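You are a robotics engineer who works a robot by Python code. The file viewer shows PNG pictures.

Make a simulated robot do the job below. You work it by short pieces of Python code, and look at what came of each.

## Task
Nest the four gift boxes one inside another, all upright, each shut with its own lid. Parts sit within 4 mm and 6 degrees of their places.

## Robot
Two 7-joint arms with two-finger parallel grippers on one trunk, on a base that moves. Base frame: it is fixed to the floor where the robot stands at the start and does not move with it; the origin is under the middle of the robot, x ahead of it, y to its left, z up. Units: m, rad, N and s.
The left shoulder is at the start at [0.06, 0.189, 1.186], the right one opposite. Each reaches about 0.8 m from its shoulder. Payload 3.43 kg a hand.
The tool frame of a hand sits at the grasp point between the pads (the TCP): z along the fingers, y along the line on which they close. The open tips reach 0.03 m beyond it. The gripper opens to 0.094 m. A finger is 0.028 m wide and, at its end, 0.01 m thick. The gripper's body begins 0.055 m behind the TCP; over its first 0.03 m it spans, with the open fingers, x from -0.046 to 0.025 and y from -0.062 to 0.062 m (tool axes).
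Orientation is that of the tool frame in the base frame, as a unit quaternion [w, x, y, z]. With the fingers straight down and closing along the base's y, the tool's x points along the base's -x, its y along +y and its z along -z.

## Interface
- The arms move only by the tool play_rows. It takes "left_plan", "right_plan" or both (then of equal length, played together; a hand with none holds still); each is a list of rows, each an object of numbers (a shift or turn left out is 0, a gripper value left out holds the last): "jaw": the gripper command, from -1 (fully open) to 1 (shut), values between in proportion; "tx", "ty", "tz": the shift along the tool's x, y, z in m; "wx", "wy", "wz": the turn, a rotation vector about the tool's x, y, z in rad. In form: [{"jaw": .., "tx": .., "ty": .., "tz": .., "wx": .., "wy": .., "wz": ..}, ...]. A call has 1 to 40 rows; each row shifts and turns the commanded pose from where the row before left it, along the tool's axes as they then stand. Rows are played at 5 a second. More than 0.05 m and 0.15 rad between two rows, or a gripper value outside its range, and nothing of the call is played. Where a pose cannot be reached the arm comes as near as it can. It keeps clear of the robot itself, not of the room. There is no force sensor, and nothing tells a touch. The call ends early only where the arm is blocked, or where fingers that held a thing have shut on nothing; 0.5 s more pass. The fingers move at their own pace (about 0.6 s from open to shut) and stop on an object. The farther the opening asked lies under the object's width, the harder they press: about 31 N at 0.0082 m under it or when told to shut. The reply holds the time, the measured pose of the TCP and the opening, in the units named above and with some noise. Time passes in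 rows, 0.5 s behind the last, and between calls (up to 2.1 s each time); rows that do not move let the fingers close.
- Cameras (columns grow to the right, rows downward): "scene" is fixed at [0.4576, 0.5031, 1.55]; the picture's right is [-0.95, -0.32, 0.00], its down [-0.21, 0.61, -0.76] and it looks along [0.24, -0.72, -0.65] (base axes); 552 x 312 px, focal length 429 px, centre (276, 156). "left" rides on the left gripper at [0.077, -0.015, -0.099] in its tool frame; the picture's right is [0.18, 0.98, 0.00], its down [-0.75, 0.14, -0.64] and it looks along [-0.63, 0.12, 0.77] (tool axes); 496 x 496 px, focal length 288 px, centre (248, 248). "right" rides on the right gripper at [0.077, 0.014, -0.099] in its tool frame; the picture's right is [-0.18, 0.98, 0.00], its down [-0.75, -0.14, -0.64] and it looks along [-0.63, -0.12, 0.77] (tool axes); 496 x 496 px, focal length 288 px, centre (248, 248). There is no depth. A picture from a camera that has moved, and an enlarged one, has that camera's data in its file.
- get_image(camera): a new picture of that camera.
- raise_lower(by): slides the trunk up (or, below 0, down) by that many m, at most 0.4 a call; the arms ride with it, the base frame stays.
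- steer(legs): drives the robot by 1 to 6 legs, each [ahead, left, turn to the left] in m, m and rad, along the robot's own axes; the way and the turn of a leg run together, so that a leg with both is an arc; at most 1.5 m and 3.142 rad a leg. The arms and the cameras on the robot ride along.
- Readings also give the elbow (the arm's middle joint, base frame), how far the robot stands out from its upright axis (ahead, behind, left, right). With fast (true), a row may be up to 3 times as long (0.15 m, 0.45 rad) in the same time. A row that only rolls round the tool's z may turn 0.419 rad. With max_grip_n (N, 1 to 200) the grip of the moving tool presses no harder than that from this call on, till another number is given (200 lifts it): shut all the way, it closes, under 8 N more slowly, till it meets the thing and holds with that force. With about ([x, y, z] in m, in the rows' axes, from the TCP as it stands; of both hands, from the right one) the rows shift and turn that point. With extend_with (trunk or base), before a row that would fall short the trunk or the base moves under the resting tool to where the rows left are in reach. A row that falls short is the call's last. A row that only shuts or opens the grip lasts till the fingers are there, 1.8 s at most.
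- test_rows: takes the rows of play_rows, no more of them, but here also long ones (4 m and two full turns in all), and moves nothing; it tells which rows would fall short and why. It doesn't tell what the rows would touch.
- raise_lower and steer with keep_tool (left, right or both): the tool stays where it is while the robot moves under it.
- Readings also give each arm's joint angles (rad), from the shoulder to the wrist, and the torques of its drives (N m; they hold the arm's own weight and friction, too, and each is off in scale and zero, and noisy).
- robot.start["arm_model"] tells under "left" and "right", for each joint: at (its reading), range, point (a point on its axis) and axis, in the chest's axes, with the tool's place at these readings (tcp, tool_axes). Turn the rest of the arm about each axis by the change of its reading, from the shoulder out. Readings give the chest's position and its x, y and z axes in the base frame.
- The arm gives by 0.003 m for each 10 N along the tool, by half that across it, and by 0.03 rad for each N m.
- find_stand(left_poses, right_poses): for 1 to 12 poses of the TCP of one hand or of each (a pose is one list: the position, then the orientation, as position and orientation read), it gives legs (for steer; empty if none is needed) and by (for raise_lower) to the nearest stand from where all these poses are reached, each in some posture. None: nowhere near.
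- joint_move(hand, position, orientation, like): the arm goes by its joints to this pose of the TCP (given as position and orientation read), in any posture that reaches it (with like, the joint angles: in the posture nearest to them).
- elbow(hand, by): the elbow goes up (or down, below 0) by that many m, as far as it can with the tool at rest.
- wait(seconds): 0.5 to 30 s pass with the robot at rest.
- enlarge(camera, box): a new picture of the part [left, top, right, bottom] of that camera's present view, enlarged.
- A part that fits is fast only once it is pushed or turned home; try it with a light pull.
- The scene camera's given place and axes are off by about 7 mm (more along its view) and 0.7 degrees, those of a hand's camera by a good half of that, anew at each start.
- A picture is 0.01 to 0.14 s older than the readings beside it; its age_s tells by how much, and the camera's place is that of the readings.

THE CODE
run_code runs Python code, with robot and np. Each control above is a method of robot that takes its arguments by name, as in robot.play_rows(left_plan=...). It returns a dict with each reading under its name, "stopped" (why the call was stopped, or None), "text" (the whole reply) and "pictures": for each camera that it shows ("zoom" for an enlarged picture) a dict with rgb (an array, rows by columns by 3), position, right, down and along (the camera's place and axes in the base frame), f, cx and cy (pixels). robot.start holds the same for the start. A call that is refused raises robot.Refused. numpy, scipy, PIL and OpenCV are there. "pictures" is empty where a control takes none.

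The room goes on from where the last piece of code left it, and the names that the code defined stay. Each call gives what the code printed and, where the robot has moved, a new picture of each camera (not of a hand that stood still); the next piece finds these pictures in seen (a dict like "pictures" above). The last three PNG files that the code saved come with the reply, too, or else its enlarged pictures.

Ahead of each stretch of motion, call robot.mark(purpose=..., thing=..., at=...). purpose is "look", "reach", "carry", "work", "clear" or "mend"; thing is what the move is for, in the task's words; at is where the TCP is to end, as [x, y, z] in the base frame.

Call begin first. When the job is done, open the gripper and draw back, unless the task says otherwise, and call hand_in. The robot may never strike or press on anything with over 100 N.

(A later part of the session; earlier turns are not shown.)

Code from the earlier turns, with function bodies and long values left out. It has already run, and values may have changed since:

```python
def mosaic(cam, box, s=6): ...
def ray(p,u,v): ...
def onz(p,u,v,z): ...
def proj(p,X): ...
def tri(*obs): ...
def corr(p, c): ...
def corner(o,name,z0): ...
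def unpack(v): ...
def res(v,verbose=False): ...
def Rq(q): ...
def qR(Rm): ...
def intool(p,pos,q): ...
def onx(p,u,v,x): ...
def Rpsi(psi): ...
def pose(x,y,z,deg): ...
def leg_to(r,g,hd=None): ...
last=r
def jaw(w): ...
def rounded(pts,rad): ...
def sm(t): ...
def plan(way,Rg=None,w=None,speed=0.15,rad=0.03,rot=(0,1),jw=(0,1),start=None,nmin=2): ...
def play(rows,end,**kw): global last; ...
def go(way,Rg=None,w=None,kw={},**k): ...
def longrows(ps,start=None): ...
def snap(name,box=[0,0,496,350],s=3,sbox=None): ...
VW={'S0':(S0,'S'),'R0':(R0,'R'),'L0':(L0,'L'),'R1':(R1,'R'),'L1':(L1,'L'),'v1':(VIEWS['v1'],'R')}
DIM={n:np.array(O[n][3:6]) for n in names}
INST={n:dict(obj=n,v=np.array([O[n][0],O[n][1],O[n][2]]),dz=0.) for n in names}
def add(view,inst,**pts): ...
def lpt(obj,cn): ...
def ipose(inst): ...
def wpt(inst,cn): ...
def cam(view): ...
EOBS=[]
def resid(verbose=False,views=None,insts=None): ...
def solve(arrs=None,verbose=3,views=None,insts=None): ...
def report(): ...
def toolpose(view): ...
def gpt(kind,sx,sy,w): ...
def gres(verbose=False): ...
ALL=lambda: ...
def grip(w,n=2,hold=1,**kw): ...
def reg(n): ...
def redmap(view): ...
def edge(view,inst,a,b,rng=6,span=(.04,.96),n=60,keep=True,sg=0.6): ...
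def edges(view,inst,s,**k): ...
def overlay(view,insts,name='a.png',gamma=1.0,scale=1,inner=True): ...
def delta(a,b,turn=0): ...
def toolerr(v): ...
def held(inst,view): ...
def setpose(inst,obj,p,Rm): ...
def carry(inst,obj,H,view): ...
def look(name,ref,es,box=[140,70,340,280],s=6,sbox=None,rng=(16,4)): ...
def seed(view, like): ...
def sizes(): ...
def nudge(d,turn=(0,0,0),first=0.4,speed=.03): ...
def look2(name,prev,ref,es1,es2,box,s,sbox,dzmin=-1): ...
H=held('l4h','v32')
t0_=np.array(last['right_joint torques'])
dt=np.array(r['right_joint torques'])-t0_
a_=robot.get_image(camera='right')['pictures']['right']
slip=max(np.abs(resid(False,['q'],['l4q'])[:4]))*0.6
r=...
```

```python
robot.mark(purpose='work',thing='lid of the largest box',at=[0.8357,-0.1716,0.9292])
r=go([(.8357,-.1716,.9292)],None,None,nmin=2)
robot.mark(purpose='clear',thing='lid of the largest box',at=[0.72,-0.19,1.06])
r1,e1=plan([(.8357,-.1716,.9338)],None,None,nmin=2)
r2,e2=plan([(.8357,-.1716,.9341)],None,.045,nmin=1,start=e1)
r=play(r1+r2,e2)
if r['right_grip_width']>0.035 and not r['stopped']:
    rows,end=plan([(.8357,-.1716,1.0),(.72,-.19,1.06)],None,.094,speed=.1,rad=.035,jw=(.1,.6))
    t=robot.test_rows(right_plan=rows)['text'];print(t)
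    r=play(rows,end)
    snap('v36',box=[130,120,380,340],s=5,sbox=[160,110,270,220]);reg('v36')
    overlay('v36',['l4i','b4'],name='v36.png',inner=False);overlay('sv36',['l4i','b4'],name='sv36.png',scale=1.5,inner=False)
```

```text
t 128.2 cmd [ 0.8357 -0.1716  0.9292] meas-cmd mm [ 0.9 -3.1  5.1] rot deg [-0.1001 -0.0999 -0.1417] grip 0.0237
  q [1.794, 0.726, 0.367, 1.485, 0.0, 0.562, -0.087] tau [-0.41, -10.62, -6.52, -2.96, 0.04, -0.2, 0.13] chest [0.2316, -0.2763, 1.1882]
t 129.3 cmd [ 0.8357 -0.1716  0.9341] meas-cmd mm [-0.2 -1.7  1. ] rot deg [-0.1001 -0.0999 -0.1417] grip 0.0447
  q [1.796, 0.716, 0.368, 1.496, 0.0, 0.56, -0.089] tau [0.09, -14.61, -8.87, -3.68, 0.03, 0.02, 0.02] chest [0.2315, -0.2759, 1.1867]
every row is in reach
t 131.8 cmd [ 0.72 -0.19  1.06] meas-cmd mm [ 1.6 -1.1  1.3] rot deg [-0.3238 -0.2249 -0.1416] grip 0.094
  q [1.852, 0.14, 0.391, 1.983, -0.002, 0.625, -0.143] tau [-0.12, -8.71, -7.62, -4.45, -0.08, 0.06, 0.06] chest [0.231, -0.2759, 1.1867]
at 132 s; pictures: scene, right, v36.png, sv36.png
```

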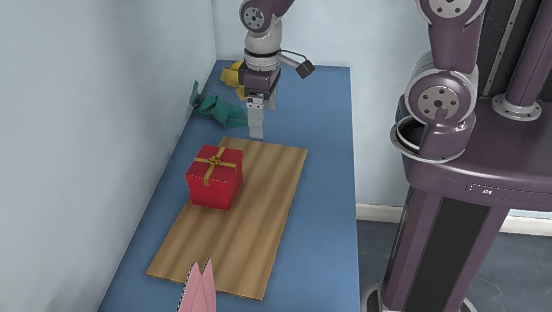

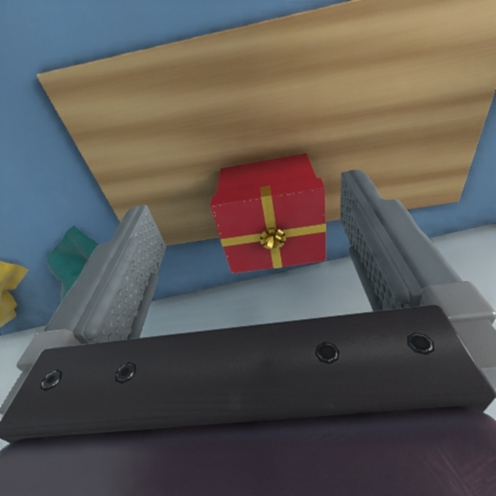

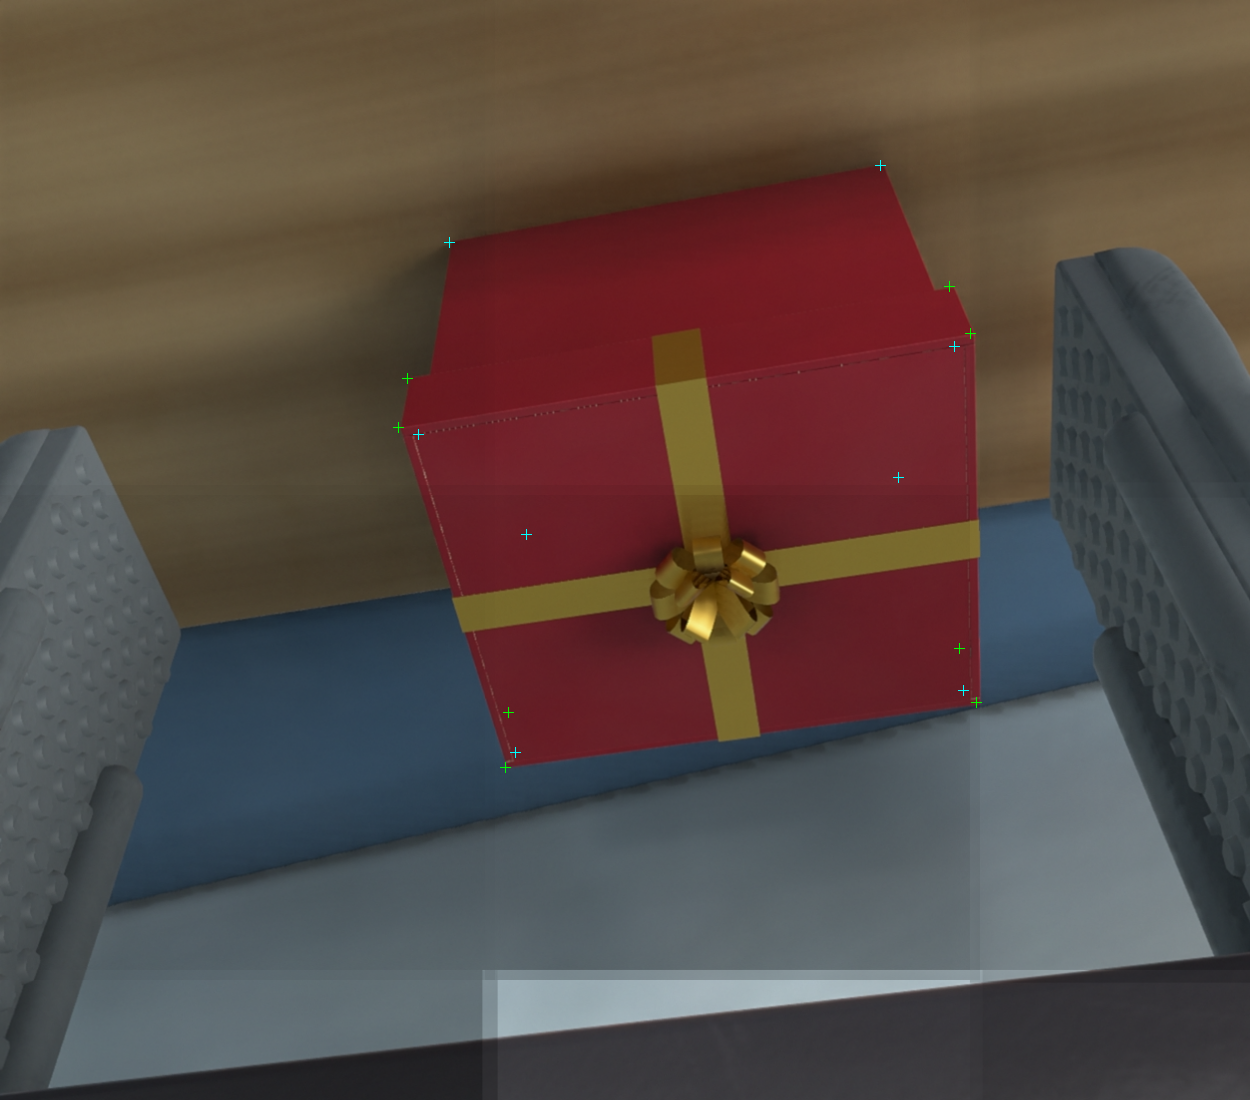

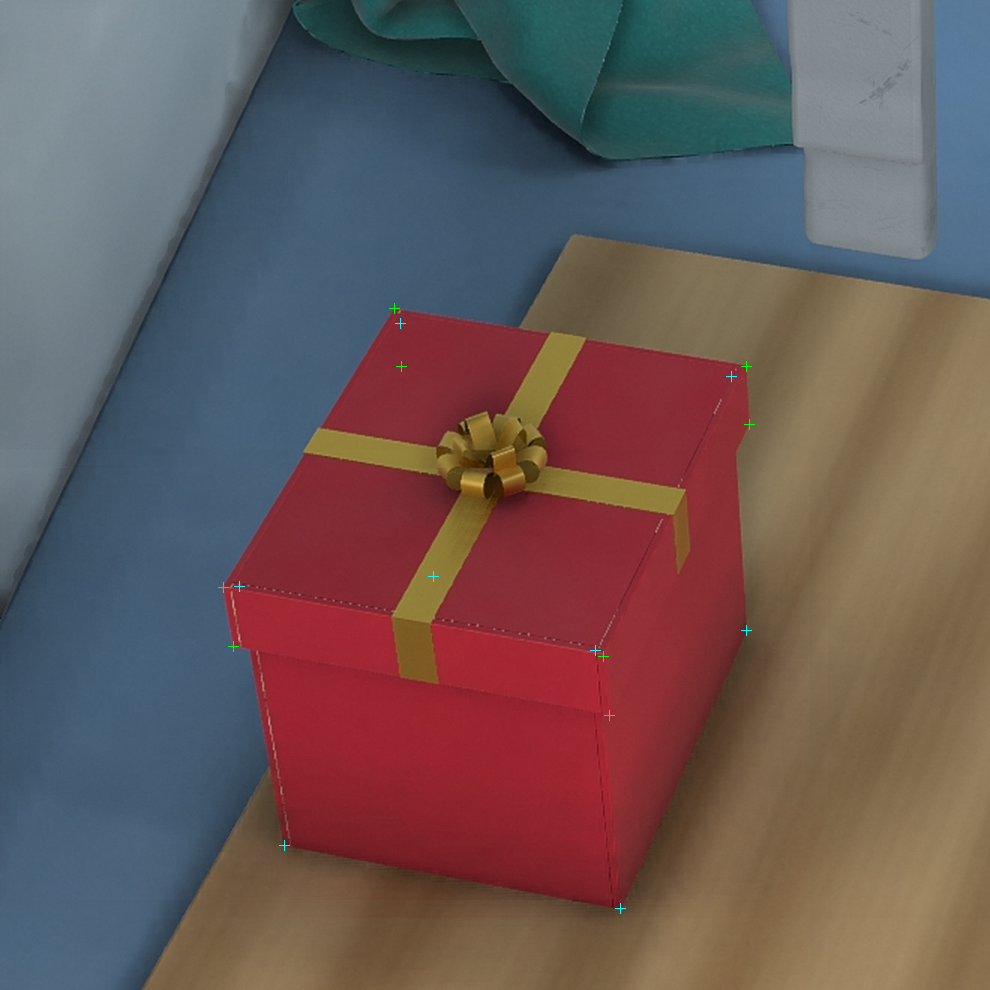

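Request:
hand_in()

```text
Handed in.
```

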